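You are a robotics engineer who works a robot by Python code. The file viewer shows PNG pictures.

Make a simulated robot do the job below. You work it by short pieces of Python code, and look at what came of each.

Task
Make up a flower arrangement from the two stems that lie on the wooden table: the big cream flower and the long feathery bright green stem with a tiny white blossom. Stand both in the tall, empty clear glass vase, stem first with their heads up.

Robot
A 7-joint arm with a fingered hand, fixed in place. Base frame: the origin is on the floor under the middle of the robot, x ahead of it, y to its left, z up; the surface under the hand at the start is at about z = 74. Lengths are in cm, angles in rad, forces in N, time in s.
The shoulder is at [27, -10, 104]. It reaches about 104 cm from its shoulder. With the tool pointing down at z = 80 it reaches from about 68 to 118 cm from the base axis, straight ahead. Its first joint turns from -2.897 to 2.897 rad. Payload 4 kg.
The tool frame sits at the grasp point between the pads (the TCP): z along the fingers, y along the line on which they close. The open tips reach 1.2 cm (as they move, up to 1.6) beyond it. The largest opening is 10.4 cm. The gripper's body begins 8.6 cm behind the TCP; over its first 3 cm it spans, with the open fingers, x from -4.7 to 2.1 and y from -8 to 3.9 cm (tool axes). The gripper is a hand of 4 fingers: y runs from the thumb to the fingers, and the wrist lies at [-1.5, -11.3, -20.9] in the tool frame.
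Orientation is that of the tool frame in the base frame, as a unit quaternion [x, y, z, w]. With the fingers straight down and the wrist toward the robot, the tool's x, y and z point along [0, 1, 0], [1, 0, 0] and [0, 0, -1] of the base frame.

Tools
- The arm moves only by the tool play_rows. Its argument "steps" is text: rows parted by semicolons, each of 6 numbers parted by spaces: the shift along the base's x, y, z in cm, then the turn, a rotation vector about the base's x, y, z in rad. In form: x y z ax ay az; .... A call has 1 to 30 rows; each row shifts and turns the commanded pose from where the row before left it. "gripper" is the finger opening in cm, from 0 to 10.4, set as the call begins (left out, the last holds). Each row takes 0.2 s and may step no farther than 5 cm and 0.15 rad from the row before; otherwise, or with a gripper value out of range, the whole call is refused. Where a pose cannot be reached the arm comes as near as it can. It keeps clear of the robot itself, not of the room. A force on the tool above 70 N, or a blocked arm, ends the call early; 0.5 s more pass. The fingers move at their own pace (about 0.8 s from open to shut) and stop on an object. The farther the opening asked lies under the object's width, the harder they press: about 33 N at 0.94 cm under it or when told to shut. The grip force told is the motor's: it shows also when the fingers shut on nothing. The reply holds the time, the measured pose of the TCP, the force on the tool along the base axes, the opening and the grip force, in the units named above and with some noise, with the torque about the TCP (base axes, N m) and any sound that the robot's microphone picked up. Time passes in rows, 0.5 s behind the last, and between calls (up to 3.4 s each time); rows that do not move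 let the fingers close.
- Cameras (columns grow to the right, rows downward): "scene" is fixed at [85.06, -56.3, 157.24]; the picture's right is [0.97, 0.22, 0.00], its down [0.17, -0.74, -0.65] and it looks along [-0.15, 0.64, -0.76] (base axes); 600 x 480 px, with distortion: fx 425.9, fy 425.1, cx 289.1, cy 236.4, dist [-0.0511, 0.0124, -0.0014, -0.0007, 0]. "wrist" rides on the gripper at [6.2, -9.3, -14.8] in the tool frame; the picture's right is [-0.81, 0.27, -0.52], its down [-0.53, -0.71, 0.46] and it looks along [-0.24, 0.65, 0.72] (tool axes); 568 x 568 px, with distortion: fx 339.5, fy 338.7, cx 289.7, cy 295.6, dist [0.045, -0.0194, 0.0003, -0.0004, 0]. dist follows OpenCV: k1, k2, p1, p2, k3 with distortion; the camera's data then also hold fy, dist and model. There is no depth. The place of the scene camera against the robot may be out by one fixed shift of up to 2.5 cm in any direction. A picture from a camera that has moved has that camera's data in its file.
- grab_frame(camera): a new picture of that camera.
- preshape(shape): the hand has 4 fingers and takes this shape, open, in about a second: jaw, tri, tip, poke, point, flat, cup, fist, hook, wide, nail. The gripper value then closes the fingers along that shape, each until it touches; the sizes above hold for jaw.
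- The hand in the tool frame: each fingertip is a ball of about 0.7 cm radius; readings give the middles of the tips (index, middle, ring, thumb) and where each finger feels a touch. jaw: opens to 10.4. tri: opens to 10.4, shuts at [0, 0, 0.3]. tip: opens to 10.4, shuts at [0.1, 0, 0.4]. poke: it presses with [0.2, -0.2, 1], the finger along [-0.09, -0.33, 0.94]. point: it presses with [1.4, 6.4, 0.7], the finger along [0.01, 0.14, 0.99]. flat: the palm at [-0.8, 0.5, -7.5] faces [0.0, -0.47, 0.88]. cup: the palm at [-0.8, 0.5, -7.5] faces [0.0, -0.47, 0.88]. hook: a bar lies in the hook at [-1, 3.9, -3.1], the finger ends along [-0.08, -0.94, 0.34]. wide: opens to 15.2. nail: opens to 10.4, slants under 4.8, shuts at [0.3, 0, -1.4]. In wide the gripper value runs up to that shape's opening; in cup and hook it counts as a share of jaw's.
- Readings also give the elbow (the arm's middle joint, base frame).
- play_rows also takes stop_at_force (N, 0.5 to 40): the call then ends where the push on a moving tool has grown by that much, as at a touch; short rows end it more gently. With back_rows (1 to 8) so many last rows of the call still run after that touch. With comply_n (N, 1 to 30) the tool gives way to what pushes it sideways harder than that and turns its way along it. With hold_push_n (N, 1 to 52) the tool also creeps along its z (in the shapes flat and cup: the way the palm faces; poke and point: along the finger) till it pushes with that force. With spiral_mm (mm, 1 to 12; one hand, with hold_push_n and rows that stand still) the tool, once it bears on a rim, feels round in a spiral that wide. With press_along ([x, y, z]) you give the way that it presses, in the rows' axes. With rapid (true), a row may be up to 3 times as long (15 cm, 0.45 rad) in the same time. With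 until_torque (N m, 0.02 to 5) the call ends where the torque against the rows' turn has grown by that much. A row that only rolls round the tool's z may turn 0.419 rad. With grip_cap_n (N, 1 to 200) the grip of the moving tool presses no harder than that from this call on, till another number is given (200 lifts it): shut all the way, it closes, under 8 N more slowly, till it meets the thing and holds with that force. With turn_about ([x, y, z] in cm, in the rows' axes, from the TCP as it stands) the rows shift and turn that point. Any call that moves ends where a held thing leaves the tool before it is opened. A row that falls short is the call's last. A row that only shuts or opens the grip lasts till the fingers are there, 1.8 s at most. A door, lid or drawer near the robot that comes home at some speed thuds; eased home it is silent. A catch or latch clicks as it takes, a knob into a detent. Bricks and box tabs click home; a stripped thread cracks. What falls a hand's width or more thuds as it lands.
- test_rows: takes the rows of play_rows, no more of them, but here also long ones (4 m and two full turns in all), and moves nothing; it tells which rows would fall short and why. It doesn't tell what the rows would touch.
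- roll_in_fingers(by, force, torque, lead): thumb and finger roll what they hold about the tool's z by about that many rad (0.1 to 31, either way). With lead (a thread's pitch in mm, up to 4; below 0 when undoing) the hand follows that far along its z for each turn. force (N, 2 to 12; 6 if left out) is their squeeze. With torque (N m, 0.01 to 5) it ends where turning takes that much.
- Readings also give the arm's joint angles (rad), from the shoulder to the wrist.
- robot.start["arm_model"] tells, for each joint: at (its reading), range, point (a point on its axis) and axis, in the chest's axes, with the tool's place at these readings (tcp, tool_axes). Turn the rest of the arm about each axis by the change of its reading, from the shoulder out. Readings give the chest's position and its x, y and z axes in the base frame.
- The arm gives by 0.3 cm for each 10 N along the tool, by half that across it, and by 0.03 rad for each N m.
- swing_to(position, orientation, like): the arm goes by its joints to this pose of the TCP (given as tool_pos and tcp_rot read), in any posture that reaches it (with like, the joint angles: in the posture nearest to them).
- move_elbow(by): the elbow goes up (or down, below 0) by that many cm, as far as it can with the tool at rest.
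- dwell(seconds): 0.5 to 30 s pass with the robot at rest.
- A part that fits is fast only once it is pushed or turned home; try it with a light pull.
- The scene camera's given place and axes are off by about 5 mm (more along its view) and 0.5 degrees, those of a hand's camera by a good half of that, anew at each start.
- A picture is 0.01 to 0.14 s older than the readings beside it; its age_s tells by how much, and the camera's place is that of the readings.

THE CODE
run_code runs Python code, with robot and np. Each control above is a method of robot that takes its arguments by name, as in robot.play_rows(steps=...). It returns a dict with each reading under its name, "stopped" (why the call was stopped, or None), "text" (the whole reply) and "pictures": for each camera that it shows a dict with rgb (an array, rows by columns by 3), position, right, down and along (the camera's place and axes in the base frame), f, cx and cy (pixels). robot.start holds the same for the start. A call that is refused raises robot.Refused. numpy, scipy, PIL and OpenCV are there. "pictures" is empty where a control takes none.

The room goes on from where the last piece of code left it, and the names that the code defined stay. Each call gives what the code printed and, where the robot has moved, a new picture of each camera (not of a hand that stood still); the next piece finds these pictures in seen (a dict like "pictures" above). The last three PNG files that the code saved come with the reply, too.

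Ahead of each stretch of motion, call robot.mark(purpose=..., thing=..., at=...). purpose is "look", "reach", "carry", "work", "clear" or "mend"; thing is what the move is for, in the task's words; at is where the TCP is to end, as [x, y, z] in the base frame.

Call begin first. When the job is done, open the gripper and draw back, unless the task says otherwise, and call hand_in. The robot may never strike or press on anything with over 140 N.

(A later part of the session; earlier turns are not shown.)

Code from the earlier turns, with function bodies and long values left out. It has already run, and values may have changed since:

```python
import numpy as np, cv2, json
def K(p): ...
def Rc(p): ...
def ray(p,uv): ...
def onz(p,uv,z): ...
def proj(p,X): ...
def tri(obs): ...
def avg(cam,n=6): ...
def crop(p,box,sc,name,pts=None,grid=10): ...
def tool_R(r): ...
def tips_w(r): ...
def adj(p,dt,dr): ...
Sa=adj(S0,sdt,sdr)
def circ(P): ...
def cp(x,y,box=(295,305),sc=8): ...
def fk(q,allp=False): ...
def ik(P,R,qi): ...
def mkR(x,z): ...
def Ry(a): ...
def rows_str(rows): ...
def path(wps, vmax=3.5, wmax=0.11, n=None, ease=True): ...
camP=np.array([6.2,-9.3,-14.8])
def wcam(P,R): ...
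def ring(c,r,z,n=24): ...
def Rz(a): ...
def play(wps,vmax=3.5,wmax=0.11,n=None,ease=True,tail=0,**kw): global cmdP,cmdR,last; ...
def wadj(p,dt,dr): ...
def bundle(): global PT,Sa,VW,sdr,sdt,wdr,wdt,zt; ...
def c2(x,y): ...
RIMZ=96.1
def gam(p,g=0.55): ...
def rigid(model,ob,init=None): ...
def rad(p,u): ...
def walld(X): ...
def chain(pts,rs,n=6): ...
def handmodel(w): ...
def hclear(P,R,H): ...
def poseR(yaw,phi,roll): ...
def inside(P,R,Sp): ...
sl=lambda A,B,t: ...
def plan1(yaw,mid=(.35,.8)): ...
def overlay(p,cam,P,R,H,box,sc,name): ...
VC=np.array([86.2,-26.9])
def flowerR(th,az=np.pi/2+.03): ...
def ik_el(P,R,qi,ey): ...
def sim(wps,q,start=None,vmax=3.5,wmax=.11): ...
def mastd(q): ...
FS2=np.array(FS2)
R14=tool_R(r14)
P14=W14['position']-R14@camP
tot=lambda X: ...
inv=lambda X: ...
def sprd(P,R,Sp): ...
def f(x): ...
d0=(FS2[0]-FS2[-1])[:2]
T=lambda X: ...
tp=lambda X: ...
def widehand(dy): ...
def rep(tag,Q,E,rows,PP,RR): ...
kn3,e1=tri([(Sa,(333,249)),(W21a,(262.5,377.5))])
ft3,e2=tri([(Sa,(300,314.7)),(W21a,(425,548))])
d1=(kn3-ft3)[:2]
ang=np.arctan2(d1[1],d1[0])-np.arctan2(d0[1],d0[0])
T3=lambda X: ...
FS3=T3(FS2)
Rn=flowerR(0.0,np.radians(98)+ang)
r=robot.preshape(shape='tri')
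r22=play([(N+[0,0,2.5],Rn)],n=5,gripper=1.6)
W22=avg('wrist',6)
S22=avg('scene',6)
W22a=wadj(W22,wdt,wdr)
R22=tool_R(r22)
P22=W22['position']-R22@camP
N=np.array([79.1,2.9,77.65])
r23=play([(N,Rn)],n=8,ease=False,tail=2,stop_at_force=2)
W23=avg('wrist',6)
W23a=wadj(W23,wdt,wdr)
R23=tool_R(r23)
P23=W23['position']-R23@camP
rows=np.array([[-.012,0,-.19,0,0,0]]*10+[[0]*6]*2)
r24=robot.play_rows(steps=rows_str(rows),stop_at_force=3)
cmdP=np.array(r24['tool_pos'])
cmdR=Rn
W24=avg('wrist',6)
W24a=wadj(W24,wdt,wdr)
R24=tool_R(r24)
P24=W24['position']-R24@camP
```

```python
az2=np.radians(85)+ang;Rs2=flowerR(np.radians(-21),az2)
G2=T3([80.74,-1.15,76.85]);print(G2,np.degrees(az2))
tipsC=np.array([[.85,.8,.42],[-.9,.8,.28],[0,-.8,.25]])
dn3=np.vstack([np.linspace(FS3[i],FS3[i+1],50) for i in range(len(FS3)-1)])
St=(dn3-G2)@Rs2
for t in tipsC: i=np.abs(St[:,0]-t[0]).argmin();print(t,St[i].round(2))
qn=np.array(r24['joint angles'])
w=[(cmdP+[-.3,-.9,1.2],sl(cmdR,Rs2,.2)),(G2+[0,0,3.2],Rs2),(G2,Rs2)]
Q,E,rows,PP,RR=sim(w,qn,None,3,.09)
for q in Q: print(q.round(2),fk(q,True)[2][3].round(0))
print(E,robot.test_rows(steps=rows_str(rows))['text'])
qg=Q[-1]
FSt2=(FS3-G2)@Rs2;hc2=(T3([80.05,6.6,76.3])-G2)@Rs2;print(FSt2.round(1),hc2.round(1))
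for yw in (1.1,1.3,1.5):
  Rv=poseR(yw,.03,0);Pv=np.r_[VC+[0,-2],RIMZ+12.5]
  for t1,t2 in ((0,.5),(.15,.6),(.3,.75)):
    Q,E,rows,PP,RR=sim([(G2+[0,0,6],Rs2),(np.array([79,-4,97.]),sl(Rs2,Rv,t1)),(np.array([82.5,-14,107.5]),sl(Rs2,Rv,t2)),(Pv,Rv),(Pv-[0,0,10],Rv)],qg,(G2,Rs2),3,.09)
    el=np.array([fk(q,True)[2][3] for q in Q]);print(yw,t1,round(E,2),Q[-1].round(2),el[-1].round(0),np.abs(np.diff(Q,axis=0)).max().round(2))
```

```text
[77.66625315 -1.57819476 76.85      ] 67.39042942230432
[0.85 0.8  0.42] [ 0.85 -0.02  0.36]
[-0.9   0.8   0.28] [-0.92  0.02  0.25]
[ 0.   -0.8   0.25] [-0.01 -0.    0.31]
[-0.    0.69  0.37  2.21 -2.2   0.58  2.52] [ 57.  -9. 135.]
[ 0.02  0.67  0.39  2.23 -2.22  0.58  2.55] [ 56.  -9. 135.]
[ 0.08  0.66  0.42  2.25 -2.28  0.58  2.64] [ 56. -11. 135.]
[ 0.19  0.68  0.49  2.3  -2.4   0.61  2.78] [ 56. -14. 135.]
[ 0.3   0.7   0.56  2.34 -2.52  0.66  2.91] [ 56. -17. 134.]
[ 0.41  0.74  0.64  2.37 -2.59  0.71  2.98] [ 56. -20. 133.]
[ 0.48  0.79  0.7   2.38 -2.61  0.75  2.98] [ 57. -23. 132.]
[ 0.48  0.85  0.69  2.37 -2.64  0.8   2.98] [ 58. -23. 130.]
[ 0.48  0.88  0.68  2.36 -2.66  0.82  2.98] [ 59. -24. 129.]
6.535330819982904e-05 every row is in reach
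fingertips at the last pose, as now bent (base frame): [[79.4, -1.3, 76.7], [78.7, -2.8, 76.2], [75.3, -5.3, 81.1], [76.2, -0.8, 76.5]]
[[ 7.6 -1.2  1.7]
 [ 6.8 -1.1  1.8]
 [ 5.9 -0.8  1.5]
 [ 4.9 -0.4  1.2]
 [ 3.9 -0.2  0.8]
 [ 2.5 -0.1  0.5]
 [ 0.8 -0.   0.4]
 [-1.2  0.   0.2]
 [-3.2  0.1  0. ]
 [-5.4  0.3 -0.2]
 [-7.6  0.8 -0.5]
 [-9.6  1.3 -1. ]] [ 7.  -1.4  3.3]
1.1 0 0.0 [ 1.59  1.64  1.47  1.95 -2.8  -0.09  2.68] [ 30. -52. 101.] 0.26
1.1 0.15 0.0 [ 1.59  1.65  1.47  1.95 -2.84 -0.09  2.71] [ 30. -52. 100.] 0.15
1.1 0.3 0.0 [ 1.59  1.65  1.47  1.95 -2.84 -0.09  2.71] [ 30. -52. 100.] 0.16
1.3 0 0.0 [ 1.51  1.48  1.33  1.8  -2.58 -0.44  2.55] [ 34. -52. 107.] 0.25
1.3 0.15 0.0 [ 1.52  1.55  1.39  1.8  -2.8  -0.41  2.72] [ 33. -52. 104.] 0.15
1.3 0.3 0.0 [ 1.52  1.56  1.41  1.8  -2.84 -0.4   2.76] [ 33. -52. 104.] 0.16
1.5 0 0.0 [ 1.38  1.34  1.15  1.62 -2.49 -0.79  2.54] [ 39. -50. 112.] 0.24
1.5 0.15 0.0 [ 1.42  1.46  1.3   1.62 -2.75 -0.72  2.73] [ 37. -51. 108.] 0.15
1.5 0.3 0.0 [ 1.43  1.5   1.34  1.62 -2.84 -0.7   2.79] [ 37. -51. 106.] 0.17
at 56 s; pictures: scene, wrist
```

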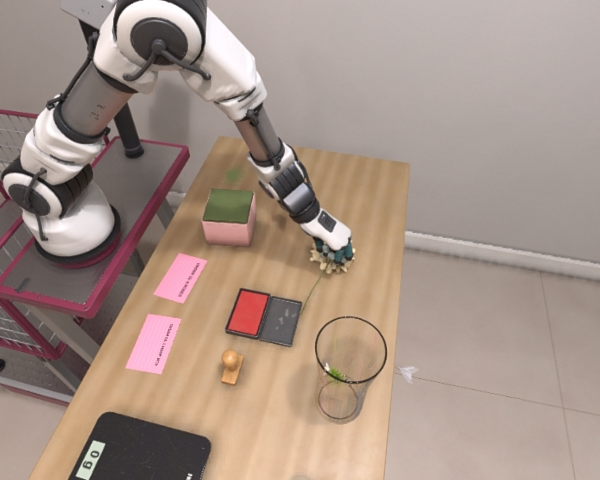

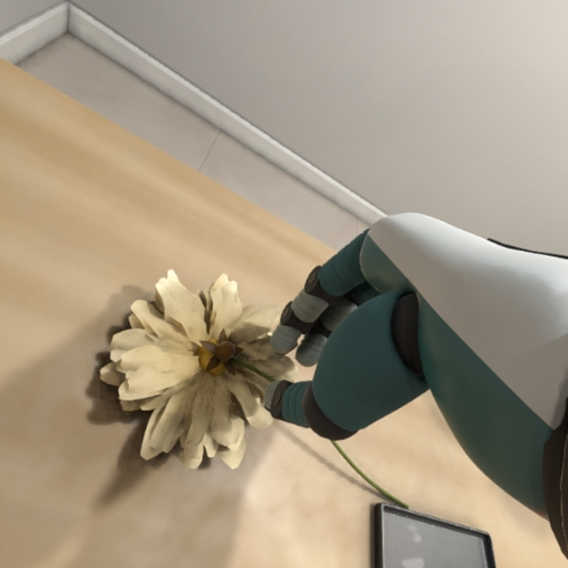

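```python
H16=handmodel(1.7)
for up in (1.5,3,5):
  Pa=cmdP+[0,0,up];qa,_=ik(Pa,cmdR,qn)
  for ey in (6,0,-6):
    Pb=G2+[0,0,5]
    qb,e=ik_el(Pb,Rs2,np.array([-.5,.6,-.5,2.35,-.6,-.45,1.2]),ey)
    sw=[fk(qa+(qb-qa)*t) for t in np.linspace(0,1,21)]
    low=[((H16[:,:3]@R.T+p)[:,2]-H16[:,3]).min() for p,R in sw]
    print(up,ey,qb.round(2),round(e,2),mastd(qb).round(0),'low',min(low).round(1),[p.round(0).tolist() for p,R in sw[::5]])
for ey in (6,0,-6):
  qb,e=ik_el(G2+[0,0,5],Rs2,np.array([-.5,.6,-.5,2.35,-.6,-.45,1.2]),ey)
  Q,E,_,_,_=sim([(G2,Rs2)],qb,(G2+[0,0,5],Rs2));qg=Q[-1];print(ey,qg.round(2))
  for yw in (.4,1.1,1.4):
    Rv=poseR(yw,.03,0);Pv=np.r_[VC+[0,-2],RIMZ+12.5]
    Q,E,rows,PP,RR=sim([(G2+[0,0,5],Rs2),(np.array([79,-3,95.]),sl(Rs2,Rv,.5)),(np.array([82.5,-13,107.5]),sl(Rs2,Rv,.92)),(Pv,Rv),(Pv-[0,0,10],Rv)],qg,(G2,Rs2),3,.09)
    el=np.array([fk(q,True)[2][3] for q in Q]);print('   ',yw,round(E,2),Q[-1].round(2),el[-1].round(0),np.abs(np.diff(Q,axis=0)).max().round(2),min(mastd(q) for q in Q).round(0))
```

```text
1.5 6 [-0.65  0.69 -0.61  2.38 -0.36 -0.61  1.2 ] 0.0 16.0 low 73.3 [[79.0, 3.0, 81.0], [71.0, 1.0, 76.0], [68.0, 1.0, 75.0], [71.0, 2.0, 77.0], [78.0, -2.0, 82.0]]
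1.5 0 [-0.42  0.62 -0.34  2.38 -0.15 -0.56  0.9 ] 0.0 19.0 low 74.7 [[79.0, 3.0, 81.0], [71.0, 1.0, 77.0], [68.0, 3.0, 77.0], [71.0, 3.0, 78.0], [78.0, -2.0, 82.0]]
1.5 -6 [-0.16  0.59 -0.04  2.38  0.07 -0.56  0.58] 0.0 22.0 low 75.7 [[79.0, 3.0, 81.0], [71.0, 2.0, 78.0], [68.0, 5.0, 78.0], [72.0, 5.0, 79.0], [78.0, -2.0, 82.0]]
3 6 [-0.65  0.69 -0.61  2.38 -0.36 -0.61  1.2 ] 0.0 16.0 low 74.2 [[79.0, 3.0, 82.0], [71.0, 1.0, 77.0], [68.0, 2.0, 76.0], [71.0, 2.0, 77.0], [78.0, -2.0, 82.0]]
3 0 [-0.42  0.62 -0.34  2.38 -0.15 -0.56  0.9 ] 0.0 19.0 low 75.6 [[79.0, 3.0, 82.0], [71.0, 2.0, 78.0], [68.0, 3.0, 77.0], [72.0, 3.0, 79.0], [78.0, -2.0, 82.0]]
3 -6 [-0.16  0.59 -0.04  2.38  0.07 -0.56  0.58] 0.0 22.0 low 76.7 [[79.0, 3.0, 82.0], [71.0, 2.0, 79.0], [68.0, 5.0, 79.0], [72.0, 5.0, 80.0], [78.0, -2.0, 82.0]]
5 6 [-0.65  0.69 -0.61  2.38 -0.36 -0.61  1.2 ] 0.0 16.0 low 75.3 [[79.0, 3.0, 84.0], [72.0, 2.0, 79.0], [69.0, 2.0, 77.0], [72.0, 2.0, 78.0], [78.0, -2.0, 82.0]]
5 0 [-0.42  0.62 -0.34  2.38 -0.15 -0.56  0.9 ] 0.0 19.0 low 76.8 [[79.0, 3.0, 84.0], [72.0, 2.0, 80.0], [69.0, 4.0, 79.0], [72.0, 3.0, 79.0], [78.0, -2.0, 82.0]]
5 -6 [-0.16  0.59 -0.04  2.38  0.07 -0.56  0.58] 0.0 22.0 low 78.0 [[79.0, 3.0, 84.0], [72.0, 3.0, 81.0], [69.0, 5.0, 80.0], [73.0, 5.0, 81.0], [78.0, -2.0, 82.0]]
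6 [-0.63  0.83 -0.58  2.36 -0.3  -0.72  1.2 ]
    0.4 1.32 [-0.59  1.51 -1.35  2.31  0.1  -1.48  2.92] [ 64.  10. 106.] 0.81 9.0
    1.1 0.0 [ 0.31  0.86 -0.48  1.95 -1.   -1.66  2.06] [ 59. -22. 129.] 0.1 16.0
    1.4 0.0 [ 0.41  0.94 -0.42  1.71 -1.28 -1.75  2.15] [ 60. -26. 126.] 0.11 16.0
0 [-0.41  0.76 -0.32  2.36 -0.13 -0.68  0.9 ]
    0.4 1.32 [-0.59  1.51 -1.35  2.31  0.1  -1.48  2.92] [ 64.  10. 106.] 0.74 6.0
    1.1 0.0 [ 0.52  0.81 -0.21  1.95 -1.11 -1.51  1.97] [ 55. -27. 131.] 0.1 19.0
    1.4 0.0 [ 0.61  0.89 -0.13  1.71 -1.42 -1.57  2.11] [ 56. -31. 128.] 0.15 19.0
-6 [-0.15  0.73 -0.03  2.36  0.06 -0.67  0.59]
    0.4 1.32 [-0.19  0.86 -0.74  2.31 -0.09 -1.48  2.09] [ 61.  -6. 129.] 0.19 15.0
    1.1 0.0 [ 0.84  0.81  0.19  1.95 -1.24 -1.27  1.87] [ 50. -34. 131.] 0.12 22.0
    1.4 0.0 [ 0.93  0.92  0.32  1.71 -1.64 -1.29  2.09] [ 49. -38. 127.] 0.18 22.0
at 56 s; pictures: none, as the robot has not moved
```

```python
robot.mark(purpose='mend',thing='big cream flower',at=G2.round(1).tolist())
G2c=G2+[-.05,0,-.03]
w=[(cmdP+[-.4,-1.2,1.1],sl(cmdR,Rs2,.2)),(G2c+[0,0,3.0],Rs2),(G2c,Rs2)]
r25=play(w,n=11,stop_at_force=4)
W25=avg('wrist',6);S25=avg('scene',6);W25a=wadj(W25,wdt,wdr)
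R25=tool_R(r25);P25=W25['position']-R25@camP;print(P25)
crop(gam(W25,.6),(130,260,480,520),3.2,'a.png',grid=20,pts=np.vstack([proj(W25a,FS3),proj(W25a,np.array(r25['fingertips'])@R25.T+P25)]))
crop(gam(W25,.6),(240,320,330,410),11,'b.png',grid=10,pts=np.vstack([proj(W25a,dn3[::15]),proj(W25a,np.array(r25['fingertips'])@R25.T+P25)]))
```

```text
time: 60.1
tool_pos: [77.68, -1.57, 76.78]
tcp_rot: [0.817, 0.546, 0.154, -0.101]
contact_force: [0.3, -0.2, -0.4]
torque: [-0.03, 0.0, 0.02]
gripper_width: 1.65
grasp_force: 0.1
shape: tri
fingertips: [[0.87, 1.51, 0.43], [-0.89, 1.51, 0.35], [-2.54, -0.65, -5.63], [-0.05, -1.65, 0.31]]
joint angles: [0.616, 0.988, 0.855, 2.372, -2.592, 0.911, 2.794]
elbow: [58.37, -28.7, 125.12]
joints allow a turn about the tool's z of: [1.047, -6.283]
chest position: [27.28, -0.1, 103.91]
chest axes: [[1.0, 0.0, -0.0018], [0.0, 1.0, 0.0011], [0.0018, -0.0011, 1.0]]
err [ 0.06  0.01 -0.04] [ 0.002 -0.004  0.001]
[77.76605275 -1.65991362 76.87855673]
at 60 s; pictures: scene, wrist, a.png, b.png
```

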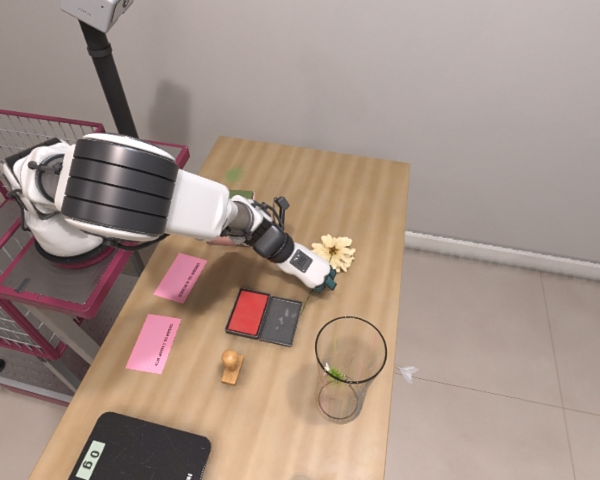

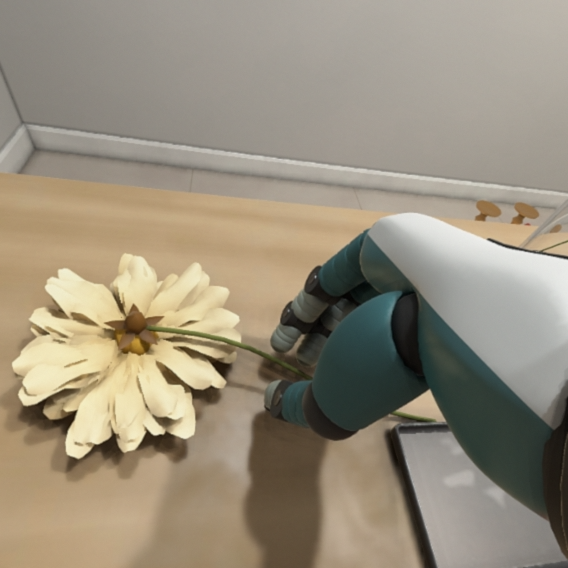

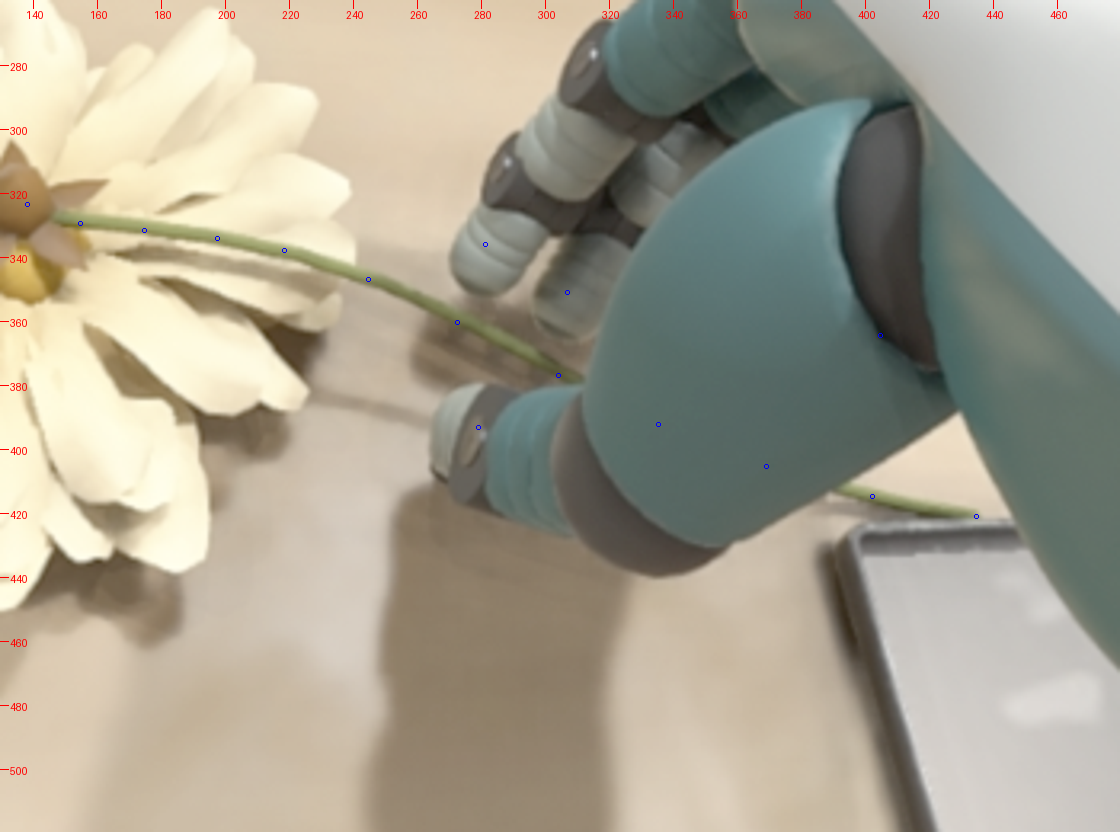

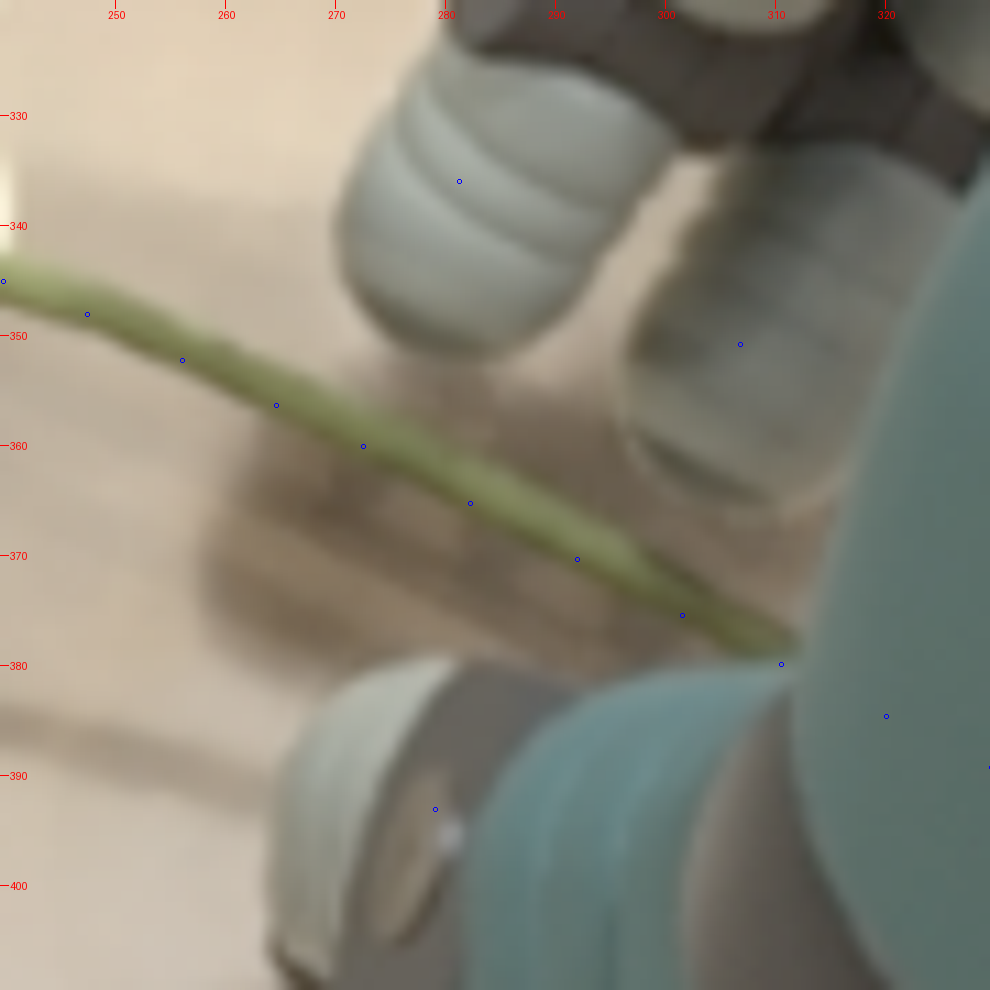

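```python
robot.mark(purpose='reach',thing='big cream flower',at=G2.round(1).tolist())
r26=robot.play_rows(steps='; '.join(['0 0 0 0 0 0']*8),gripper=0,grip_cap_n=7);print(r26['text'])
W26=avg('wrist',6);S26=avg('scene',4);W26a=wadj(W26,wdt,wdr)
crop(gam(W26,.6),(130,260,480,520),3.2,'a.png',grid=20,pts=proj(W26a,FS3))
crop(gam(W26,.6),(240,320,330,410),11,'b.png',grid=10)
```

```text
time: 62.3
tool_pos: [77.67, -1.58, 76.78]
tcp_rot: [0.818, 0.546, 0.153, -0.102]
contact_force: [-0.1, -0.3, 0.2]
mean force: [-0.04, -0.07, -0.07]
torque: [0.01, 0.01, -0.01]
gripper_width: 0.0
grasp_force: 7.2
shape: tri
fingertips: [[0.9, 0.54, 0.36], [-0.86, 0.59, 0.35], [-2.5, -0.63, -6.53], [-0.04, -0.7, 0.3]]
touch: [[0.8, -0.05, 0.25], [-0.85, 0.24, -0.02], -, [0.12, -0.25, 0.13]]
joint angles: [0.618, 0.988, 0.855, 2.372, -2.592, 0.911, 2.794]
elbow: [58.89, -28.84, 125.27]
joints allow a turn about the tool's z of: [1.047, -6.283]
chest position: [27.28, -0.11, 103.91]
chest axes: [[1.0, 0.0, -0.0018], [0.0, 1.0, 0.0011], [0.0018, -0.0011, 1.0]]
at 62 s; pictures: scene, wrist, a.png, b.png
```

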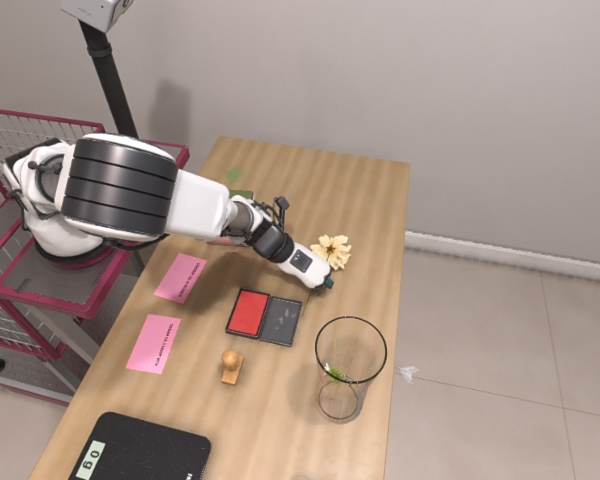

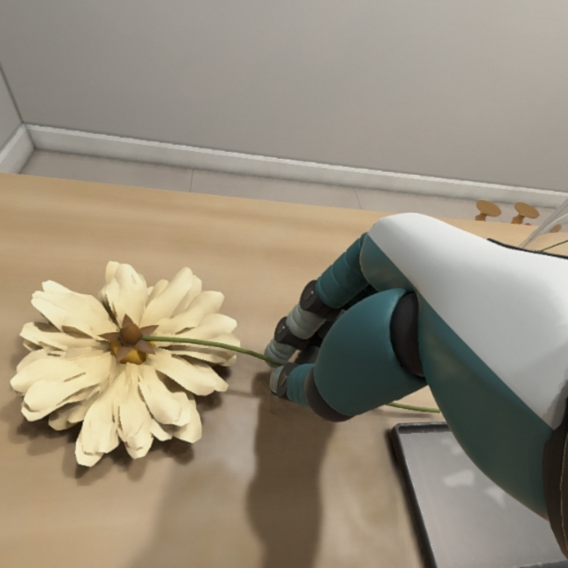

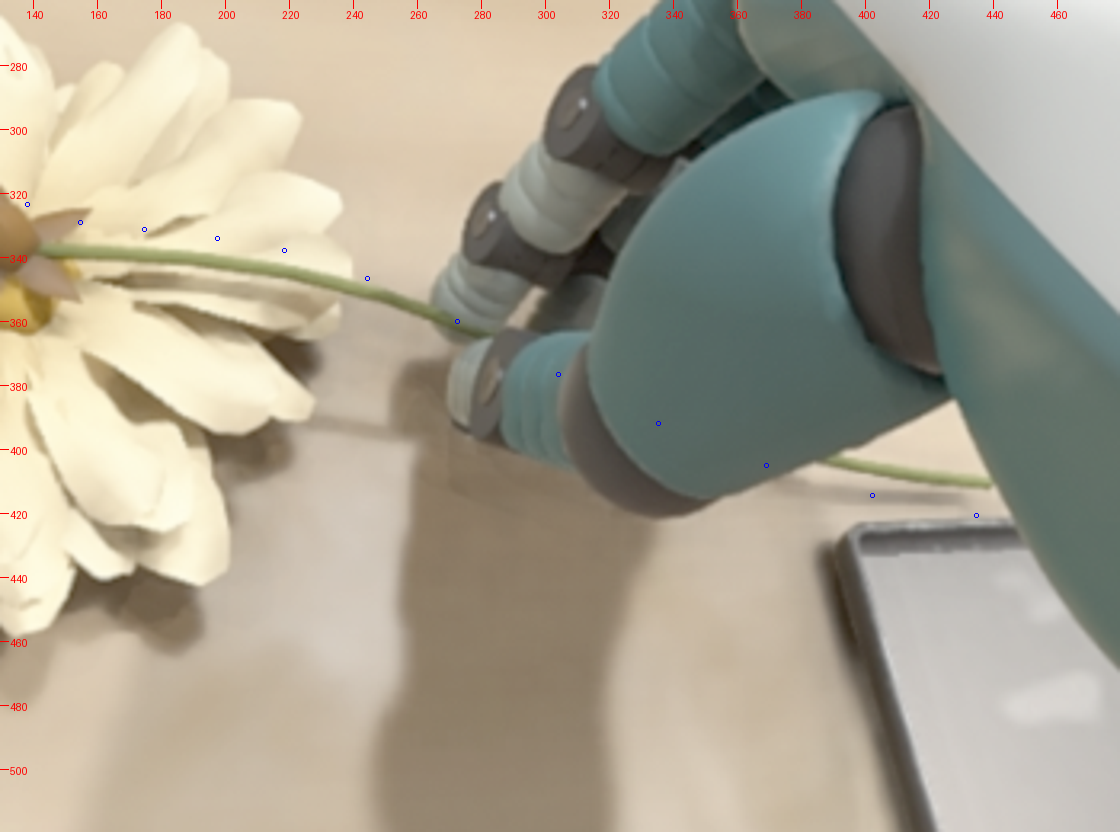

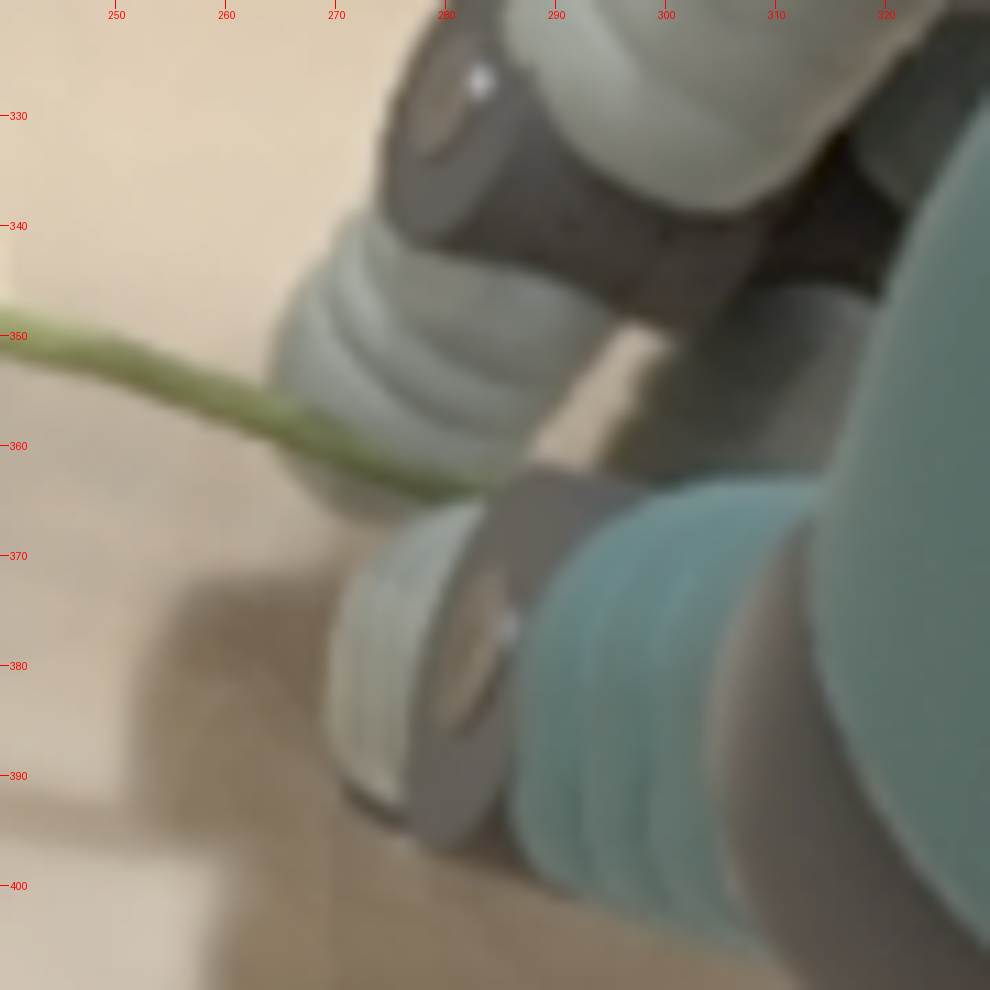

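```python
r27=robot.dwell(seconds=1.0);print(r27['text'])
W27=avg('wrist',6)
crop(gam(W27,.6),(130,260,480,520),3.2,'a.png',grid=20,pts=proj(W26a,FS3))
crop(gam(W27,.6),(240,320,330,410),11,'b.png',grid=10)
```

```text
time: 63.3
tool_pos: [77.67, -1.58, 76.78]
tcp_rot: [0.817, 0.546, 0.154, -0.103]
contact_force: [0.3, -0.4, -0.4]
mean force: [0.09, -0.22, 0.08]
torque: [0.0, -0.04, -0.01]
gripper_width: 0.0
grasp_force: 7.9
shape: tri
fingertips: [[0.89, 0.34, 0.41], [-0.86, 0.59, 0.35], [-2.49, -0.48, -6.65], [-0.04, -0.7, 0.3]]
touch: [[0.77, 0.01, 0.16], [-0.95, 0.21, 0.08], -, [0.08, -0.19, 0.05]]
joint angles: [0.618, 0.988, 0.855, 2.372, -2.592, 0.911, 2.794]
elbow: [58.89, -28.84, 125.27]
chest position: [27.28, -0.11, 103.91]
chest axes: [[1.0, 0.0, -0.0018], [0.0, 1.0, 0.0011], [0.0018, -0.0011, 1.0]]
at 63 s; pictures: scene, wrist, a.png, b.png
```

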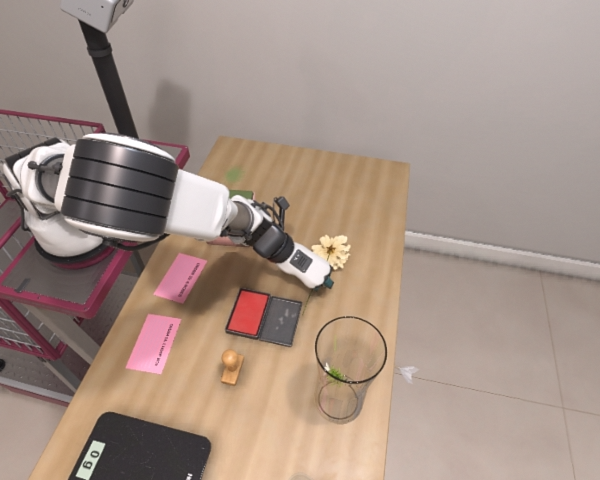

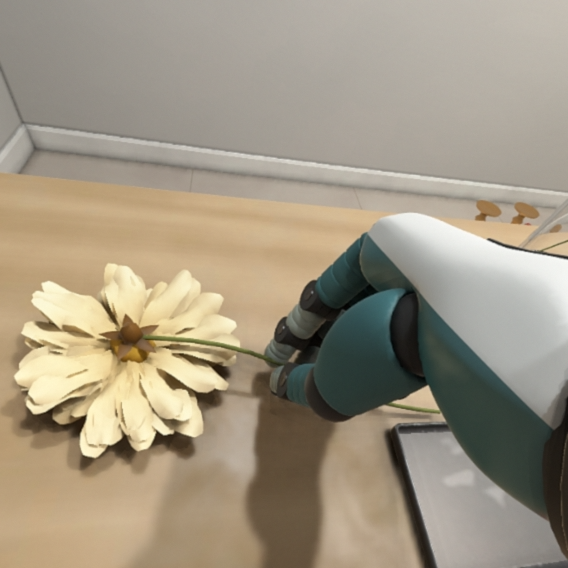

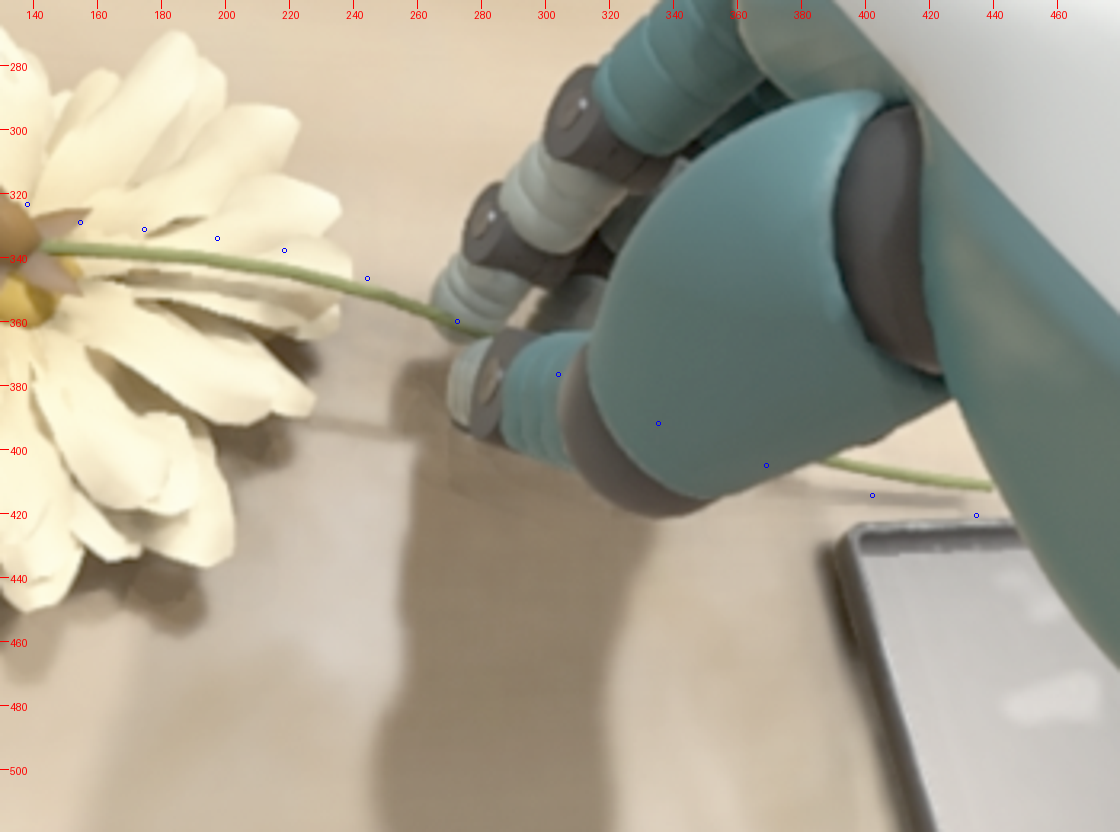

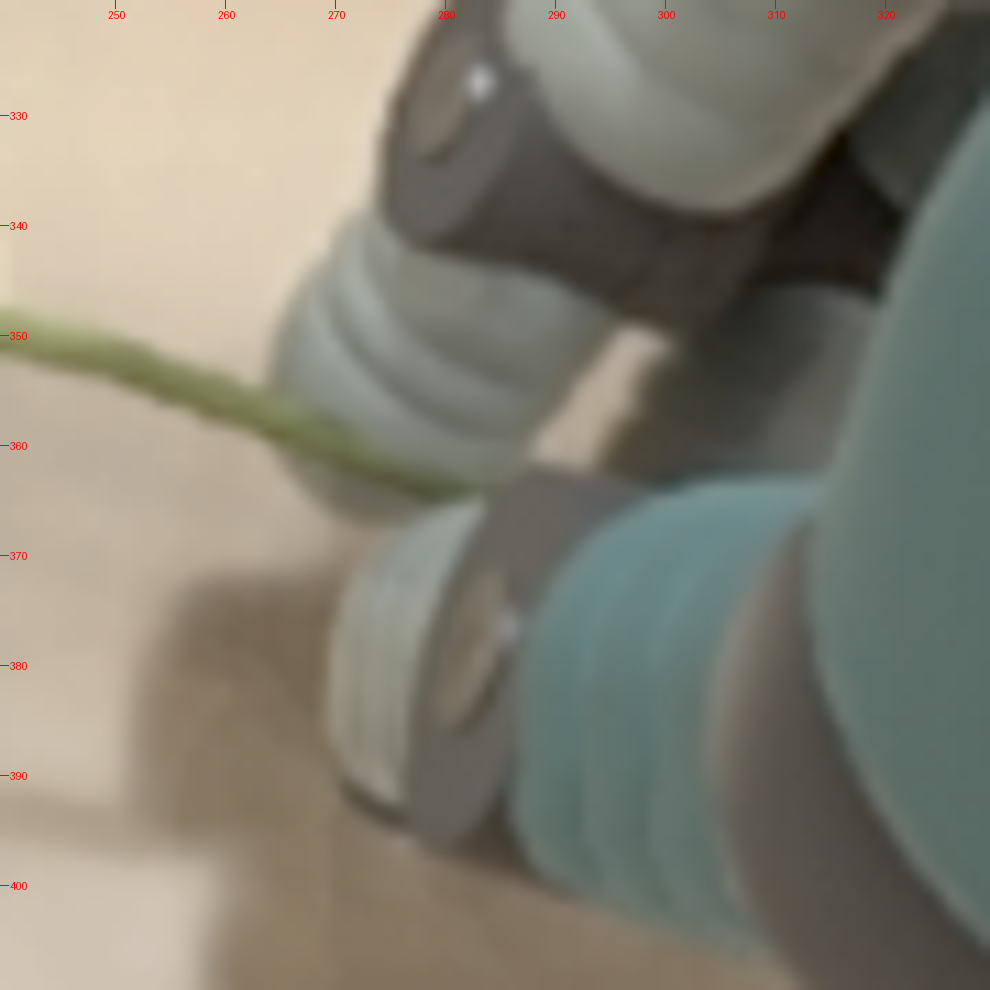

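```python
Rs3=flowerR(np.radians(-12),az2+np.radians(2));G3=G2c+[0.03,0.08,.17]
robot.mark(purpose='mend',thing='big cream flower',at=G3.round(1).tolist())
rows=np.vstack([np.zeros((1,6)),path([(cmdP,cmdR),(G3,Rs3)],n=3,ease=False)[0]])
r28=robot.play_rows(steps=rows_str(rows),gripper=1.2);print(r28['text']);cmdP,cmdR=G3,Rs3
W28=avg('wrist',6);S28=avg('scene',6);W28a=wadj(W28,wdt,wdr)
R28=tool_R(r28);P28=W28['position']-R28@camP;print(P28)
crop(gam(W28,.6),(100,260,480,520),3,'a.png',grid=20,pts=np.vstack([proj(W28a,FS3),proj(W28a,np.array(r28['fingertips'])@R28.T+P28)]))
crop(S28,(290,220,370,325),9,'b.png',grid=10,pts=proj(Sa,FS3))
```

```text
time: 65.4
tool_pos: [77.56, -1.52, 77.0]
tcp_rot: [0.818, 0.565, 0.087, -0.06]
contact_force: [-0.5, -0.1, 0.4]
torque: [0.02, 0.0, -0.02]
gripper_width: 1.27
grasp_force: 0.0
shape: tri
fingertips: [[0.86, 1.3, 0.36], [-0.86, 1.26, 0.42], [-2.53, -0.76, -5.44], [0.0, -1.38, 0.28]]
joint angles: [0.539, 0.941, 0.85, 2.335, -2.384, 0.918, 2.608]
elbow: [59.31, -25.83, 126.57]
joints allow a turn about the tool's z of: [3.665, -6.283]
chest position: [27.28, -0.1, 103.91]
chest axes: [[1.0, 0.0, -0.0018], [0.0, 1.0, 0.001], [0.0018, -0.001, 1.0]]
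[77.64545153 -1.52231362 76.94871084]
at 65 s; pictures: scene, wrist, a.png, b.png
```

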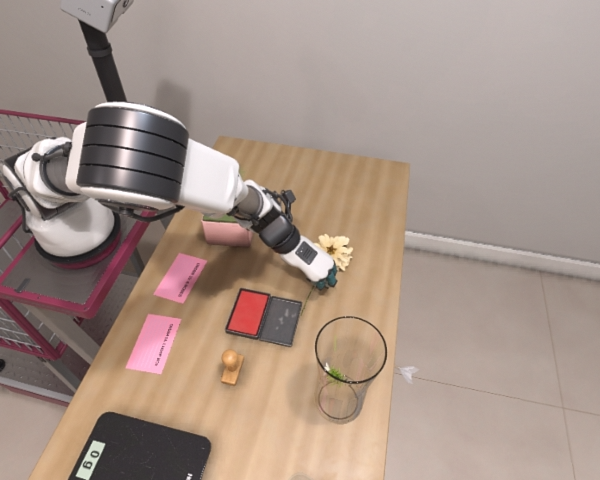

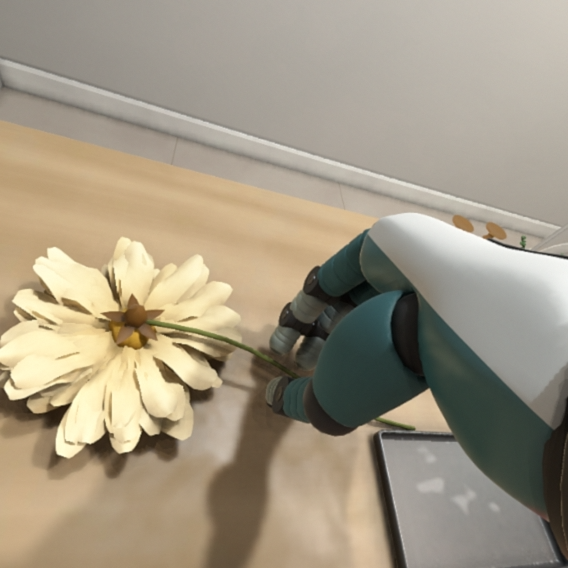

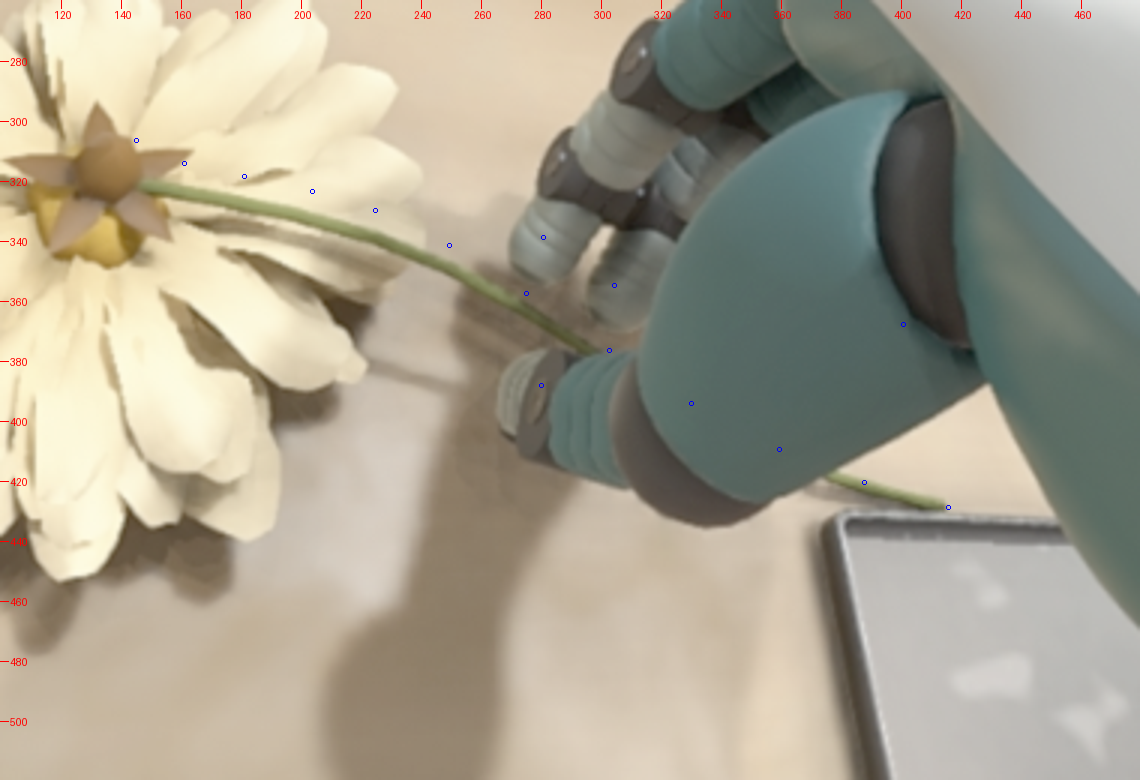

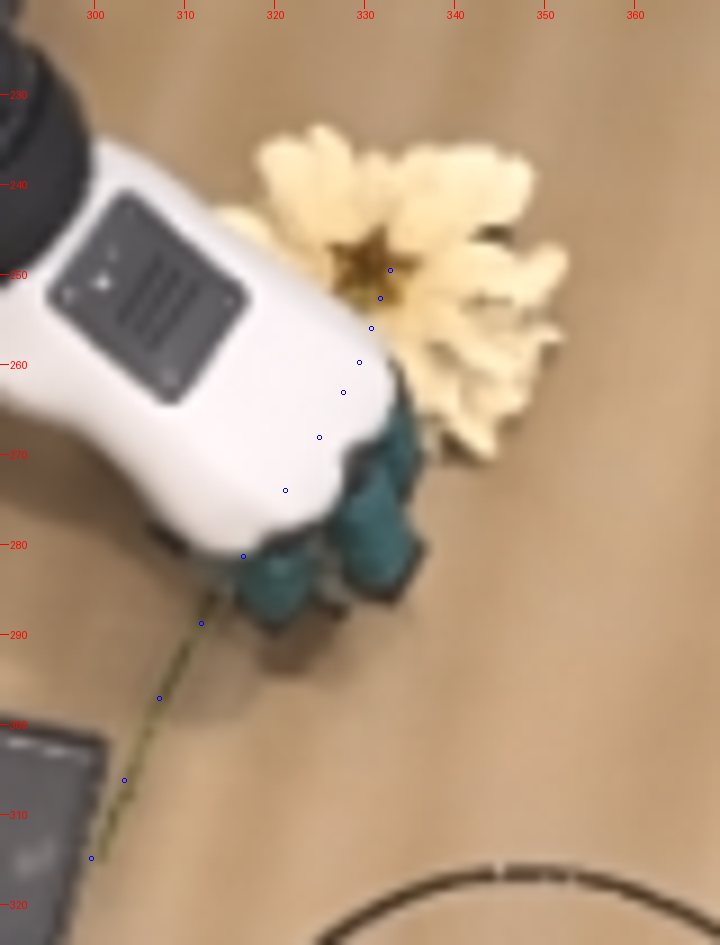

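```python
kn4,e1=tri([(Sa,(330.7,248.5)),(W28a,(135.7,315))]);ft4,e2=tri([(Sa,(300.6,315.2)),(W28a,(414.5,428.3))]);print(kn4.round(2),e1,ft4.round(2),e2)
kn4b=onz(W28a,(135.7,315),77.94);ft4b=onz(W28a,(414.5,428.3),74.33)
d1=(kn4b-ft4b)[:2];ang4=np.arctan2(d1[1],d1[0])-np.arctan2(d0[1],d0[0]);print(np.degrees(ang4),kn4b.round(2),ft4b.round(2))
T4=lambda X:(np.array(X)-FS2[0])@Rz(ang4).T+kn4b
FS4=T4(FS2);dn4=np.vstack([np.linspace(FS4[i],FS4[i+1],50) for i in range(len(FS4)-1)]);St=(dn4-P28)@R28
for t in tipsC: i=np.abs(St[:,0]-t[0]).argmin();print(t,St[i].round(2))
St=(dn3-P25)@R25
for t in tipsC: i=np.abs(St[:,0]-t[0]).argmin();print('before',t,St[i].round(2))
St=(np.vstack([np.linspace(FS2[i],FS2[i+1],50) for i in range(len(FS2)-1)])-P14)@R14
for t in tipsC: i=np.abs(St[:,0]-t[0]).argmin();print('first',t,St[i].round(2))
crop(gam(W28,.6),(200,300,330,410),8,'a.png',grid=10,pts=proj(W28a,dn4[::15]))
```

```text
[78.96  6.3  77.86] [0.04 0.04] [ 75.36 -10.71  74.24] [0.08 0.08]
-15.606427999570682 [78.95  6.32 77.94] [ 75.26 -10.65  74.33]
[0.85 0.8  0.42] [ 0.84 -0.32  0.35]
[-0.9   0.8   0.28] [-0.92 -0.28  0.52]
[ 0.   -0.8   0.25] [-0.02 -0.3   0.43]
before [0.85 0.8  0.42] [ 0.83 -0.14  0.4 ]
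before [-0.9   0.8   0.28] [-0.89 -0.11  0.29]
before [ 0.   -0.8   0.25] [ 0.01 -0.13  0.35]
first [0.85 0.8  0.42] [ 0.85 -0.18 -0.02]
first [-0.9   0.8   0.28] [-0.89 -0.17  0.53]
first [ 0.   -0.8   0.25] [ 0.02 -0.17  0.24]
at 65 s; pictures: a.png
```

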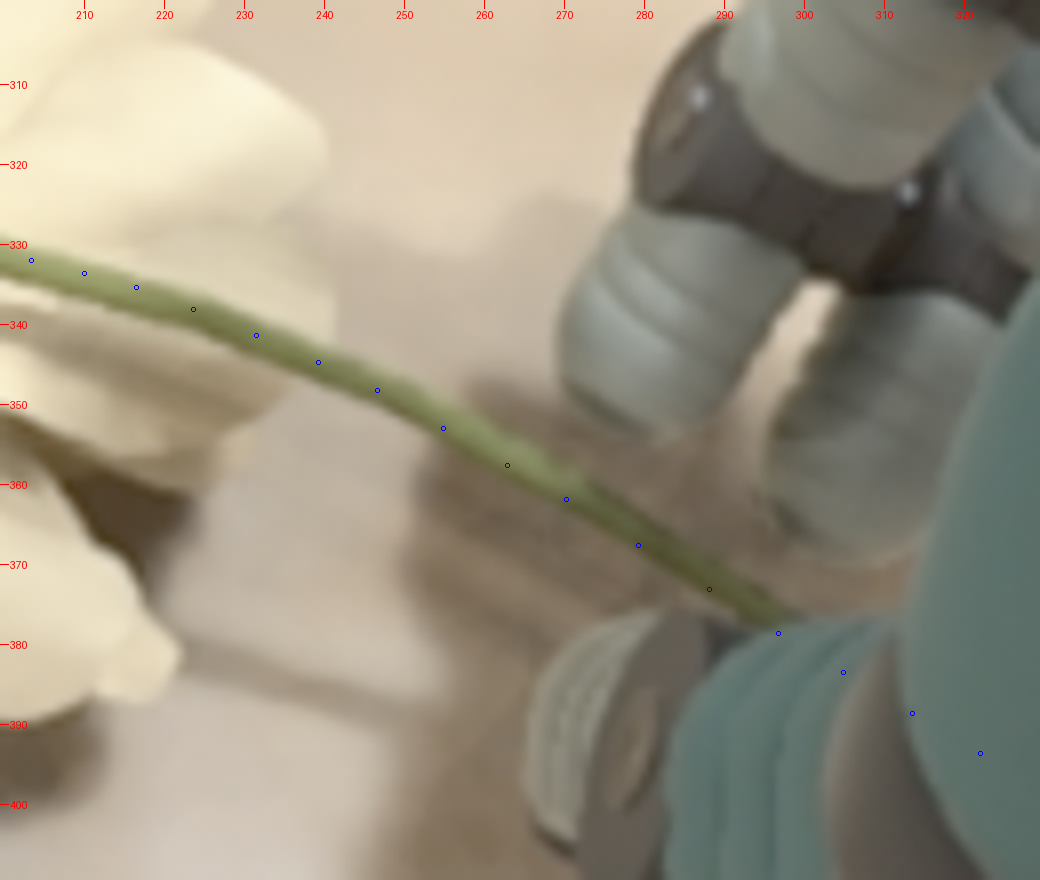

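```python
robot.mark(purpose='reach',thing='big cream flower',at=G3.round(1).tolist())
r29=robot.play_rows(steps='; '.join(['0 0 0 0 0 0']*7),gripper=0,grip_cap_n=7);print(r29['text'])
W29=avg('wrist',6);S29=avg('scene',4);W29a=wadj(W29,wdt,wdr)
crop(gam(W29,.6),(100,260,480,520),3,'a.png',grid=20,pts=proj(W29a,FS4))
crop(gam(W29,.6),(240,320,330,410),11,'b.png',grid=10)
```

```text
time: 68.1
tool_pos: [77.72, -1.5, 76.97]
tcp_rot: [0.818, 0.565, 0.087, -0.06]
contact_force: [-0.1, -1.1, 1.4]
mean force: [-0.3, -0.16, 1.1]
torque: [0.0, 0.0, 0.0]
gripper_width: 0.09
grasp_force: 5.1
shape: tri
fingertips: [[0.85, 0.6, 0.34], [-0.79, 0.63, 0.33], [-2.55, -0.65, -6.37], [-0.01, -0.67, 0.18]]
touch: [[0.91, 0.03, 0.54], [-0.79, 0.12, 0.51], -, [-0.02, -0.23, 0.48]]
joint angles: [0.538, 0.939, 0.852, 2.334, -2.381, 0.916, 2.606]
elbow: [59.13, -25.74, 127.24]
joints allow a turn about the tool's z of: [3.665, -6.283]
chest position: [27.28, -0.1, 103.91]
chest axes: [[1.0, 0.0, -0.0018], [0.0, 1.0, 0.001], [0.0018, -0.001, 1.0]]
at 68 s; pictures: scene, wrist, a.png, b.png
```

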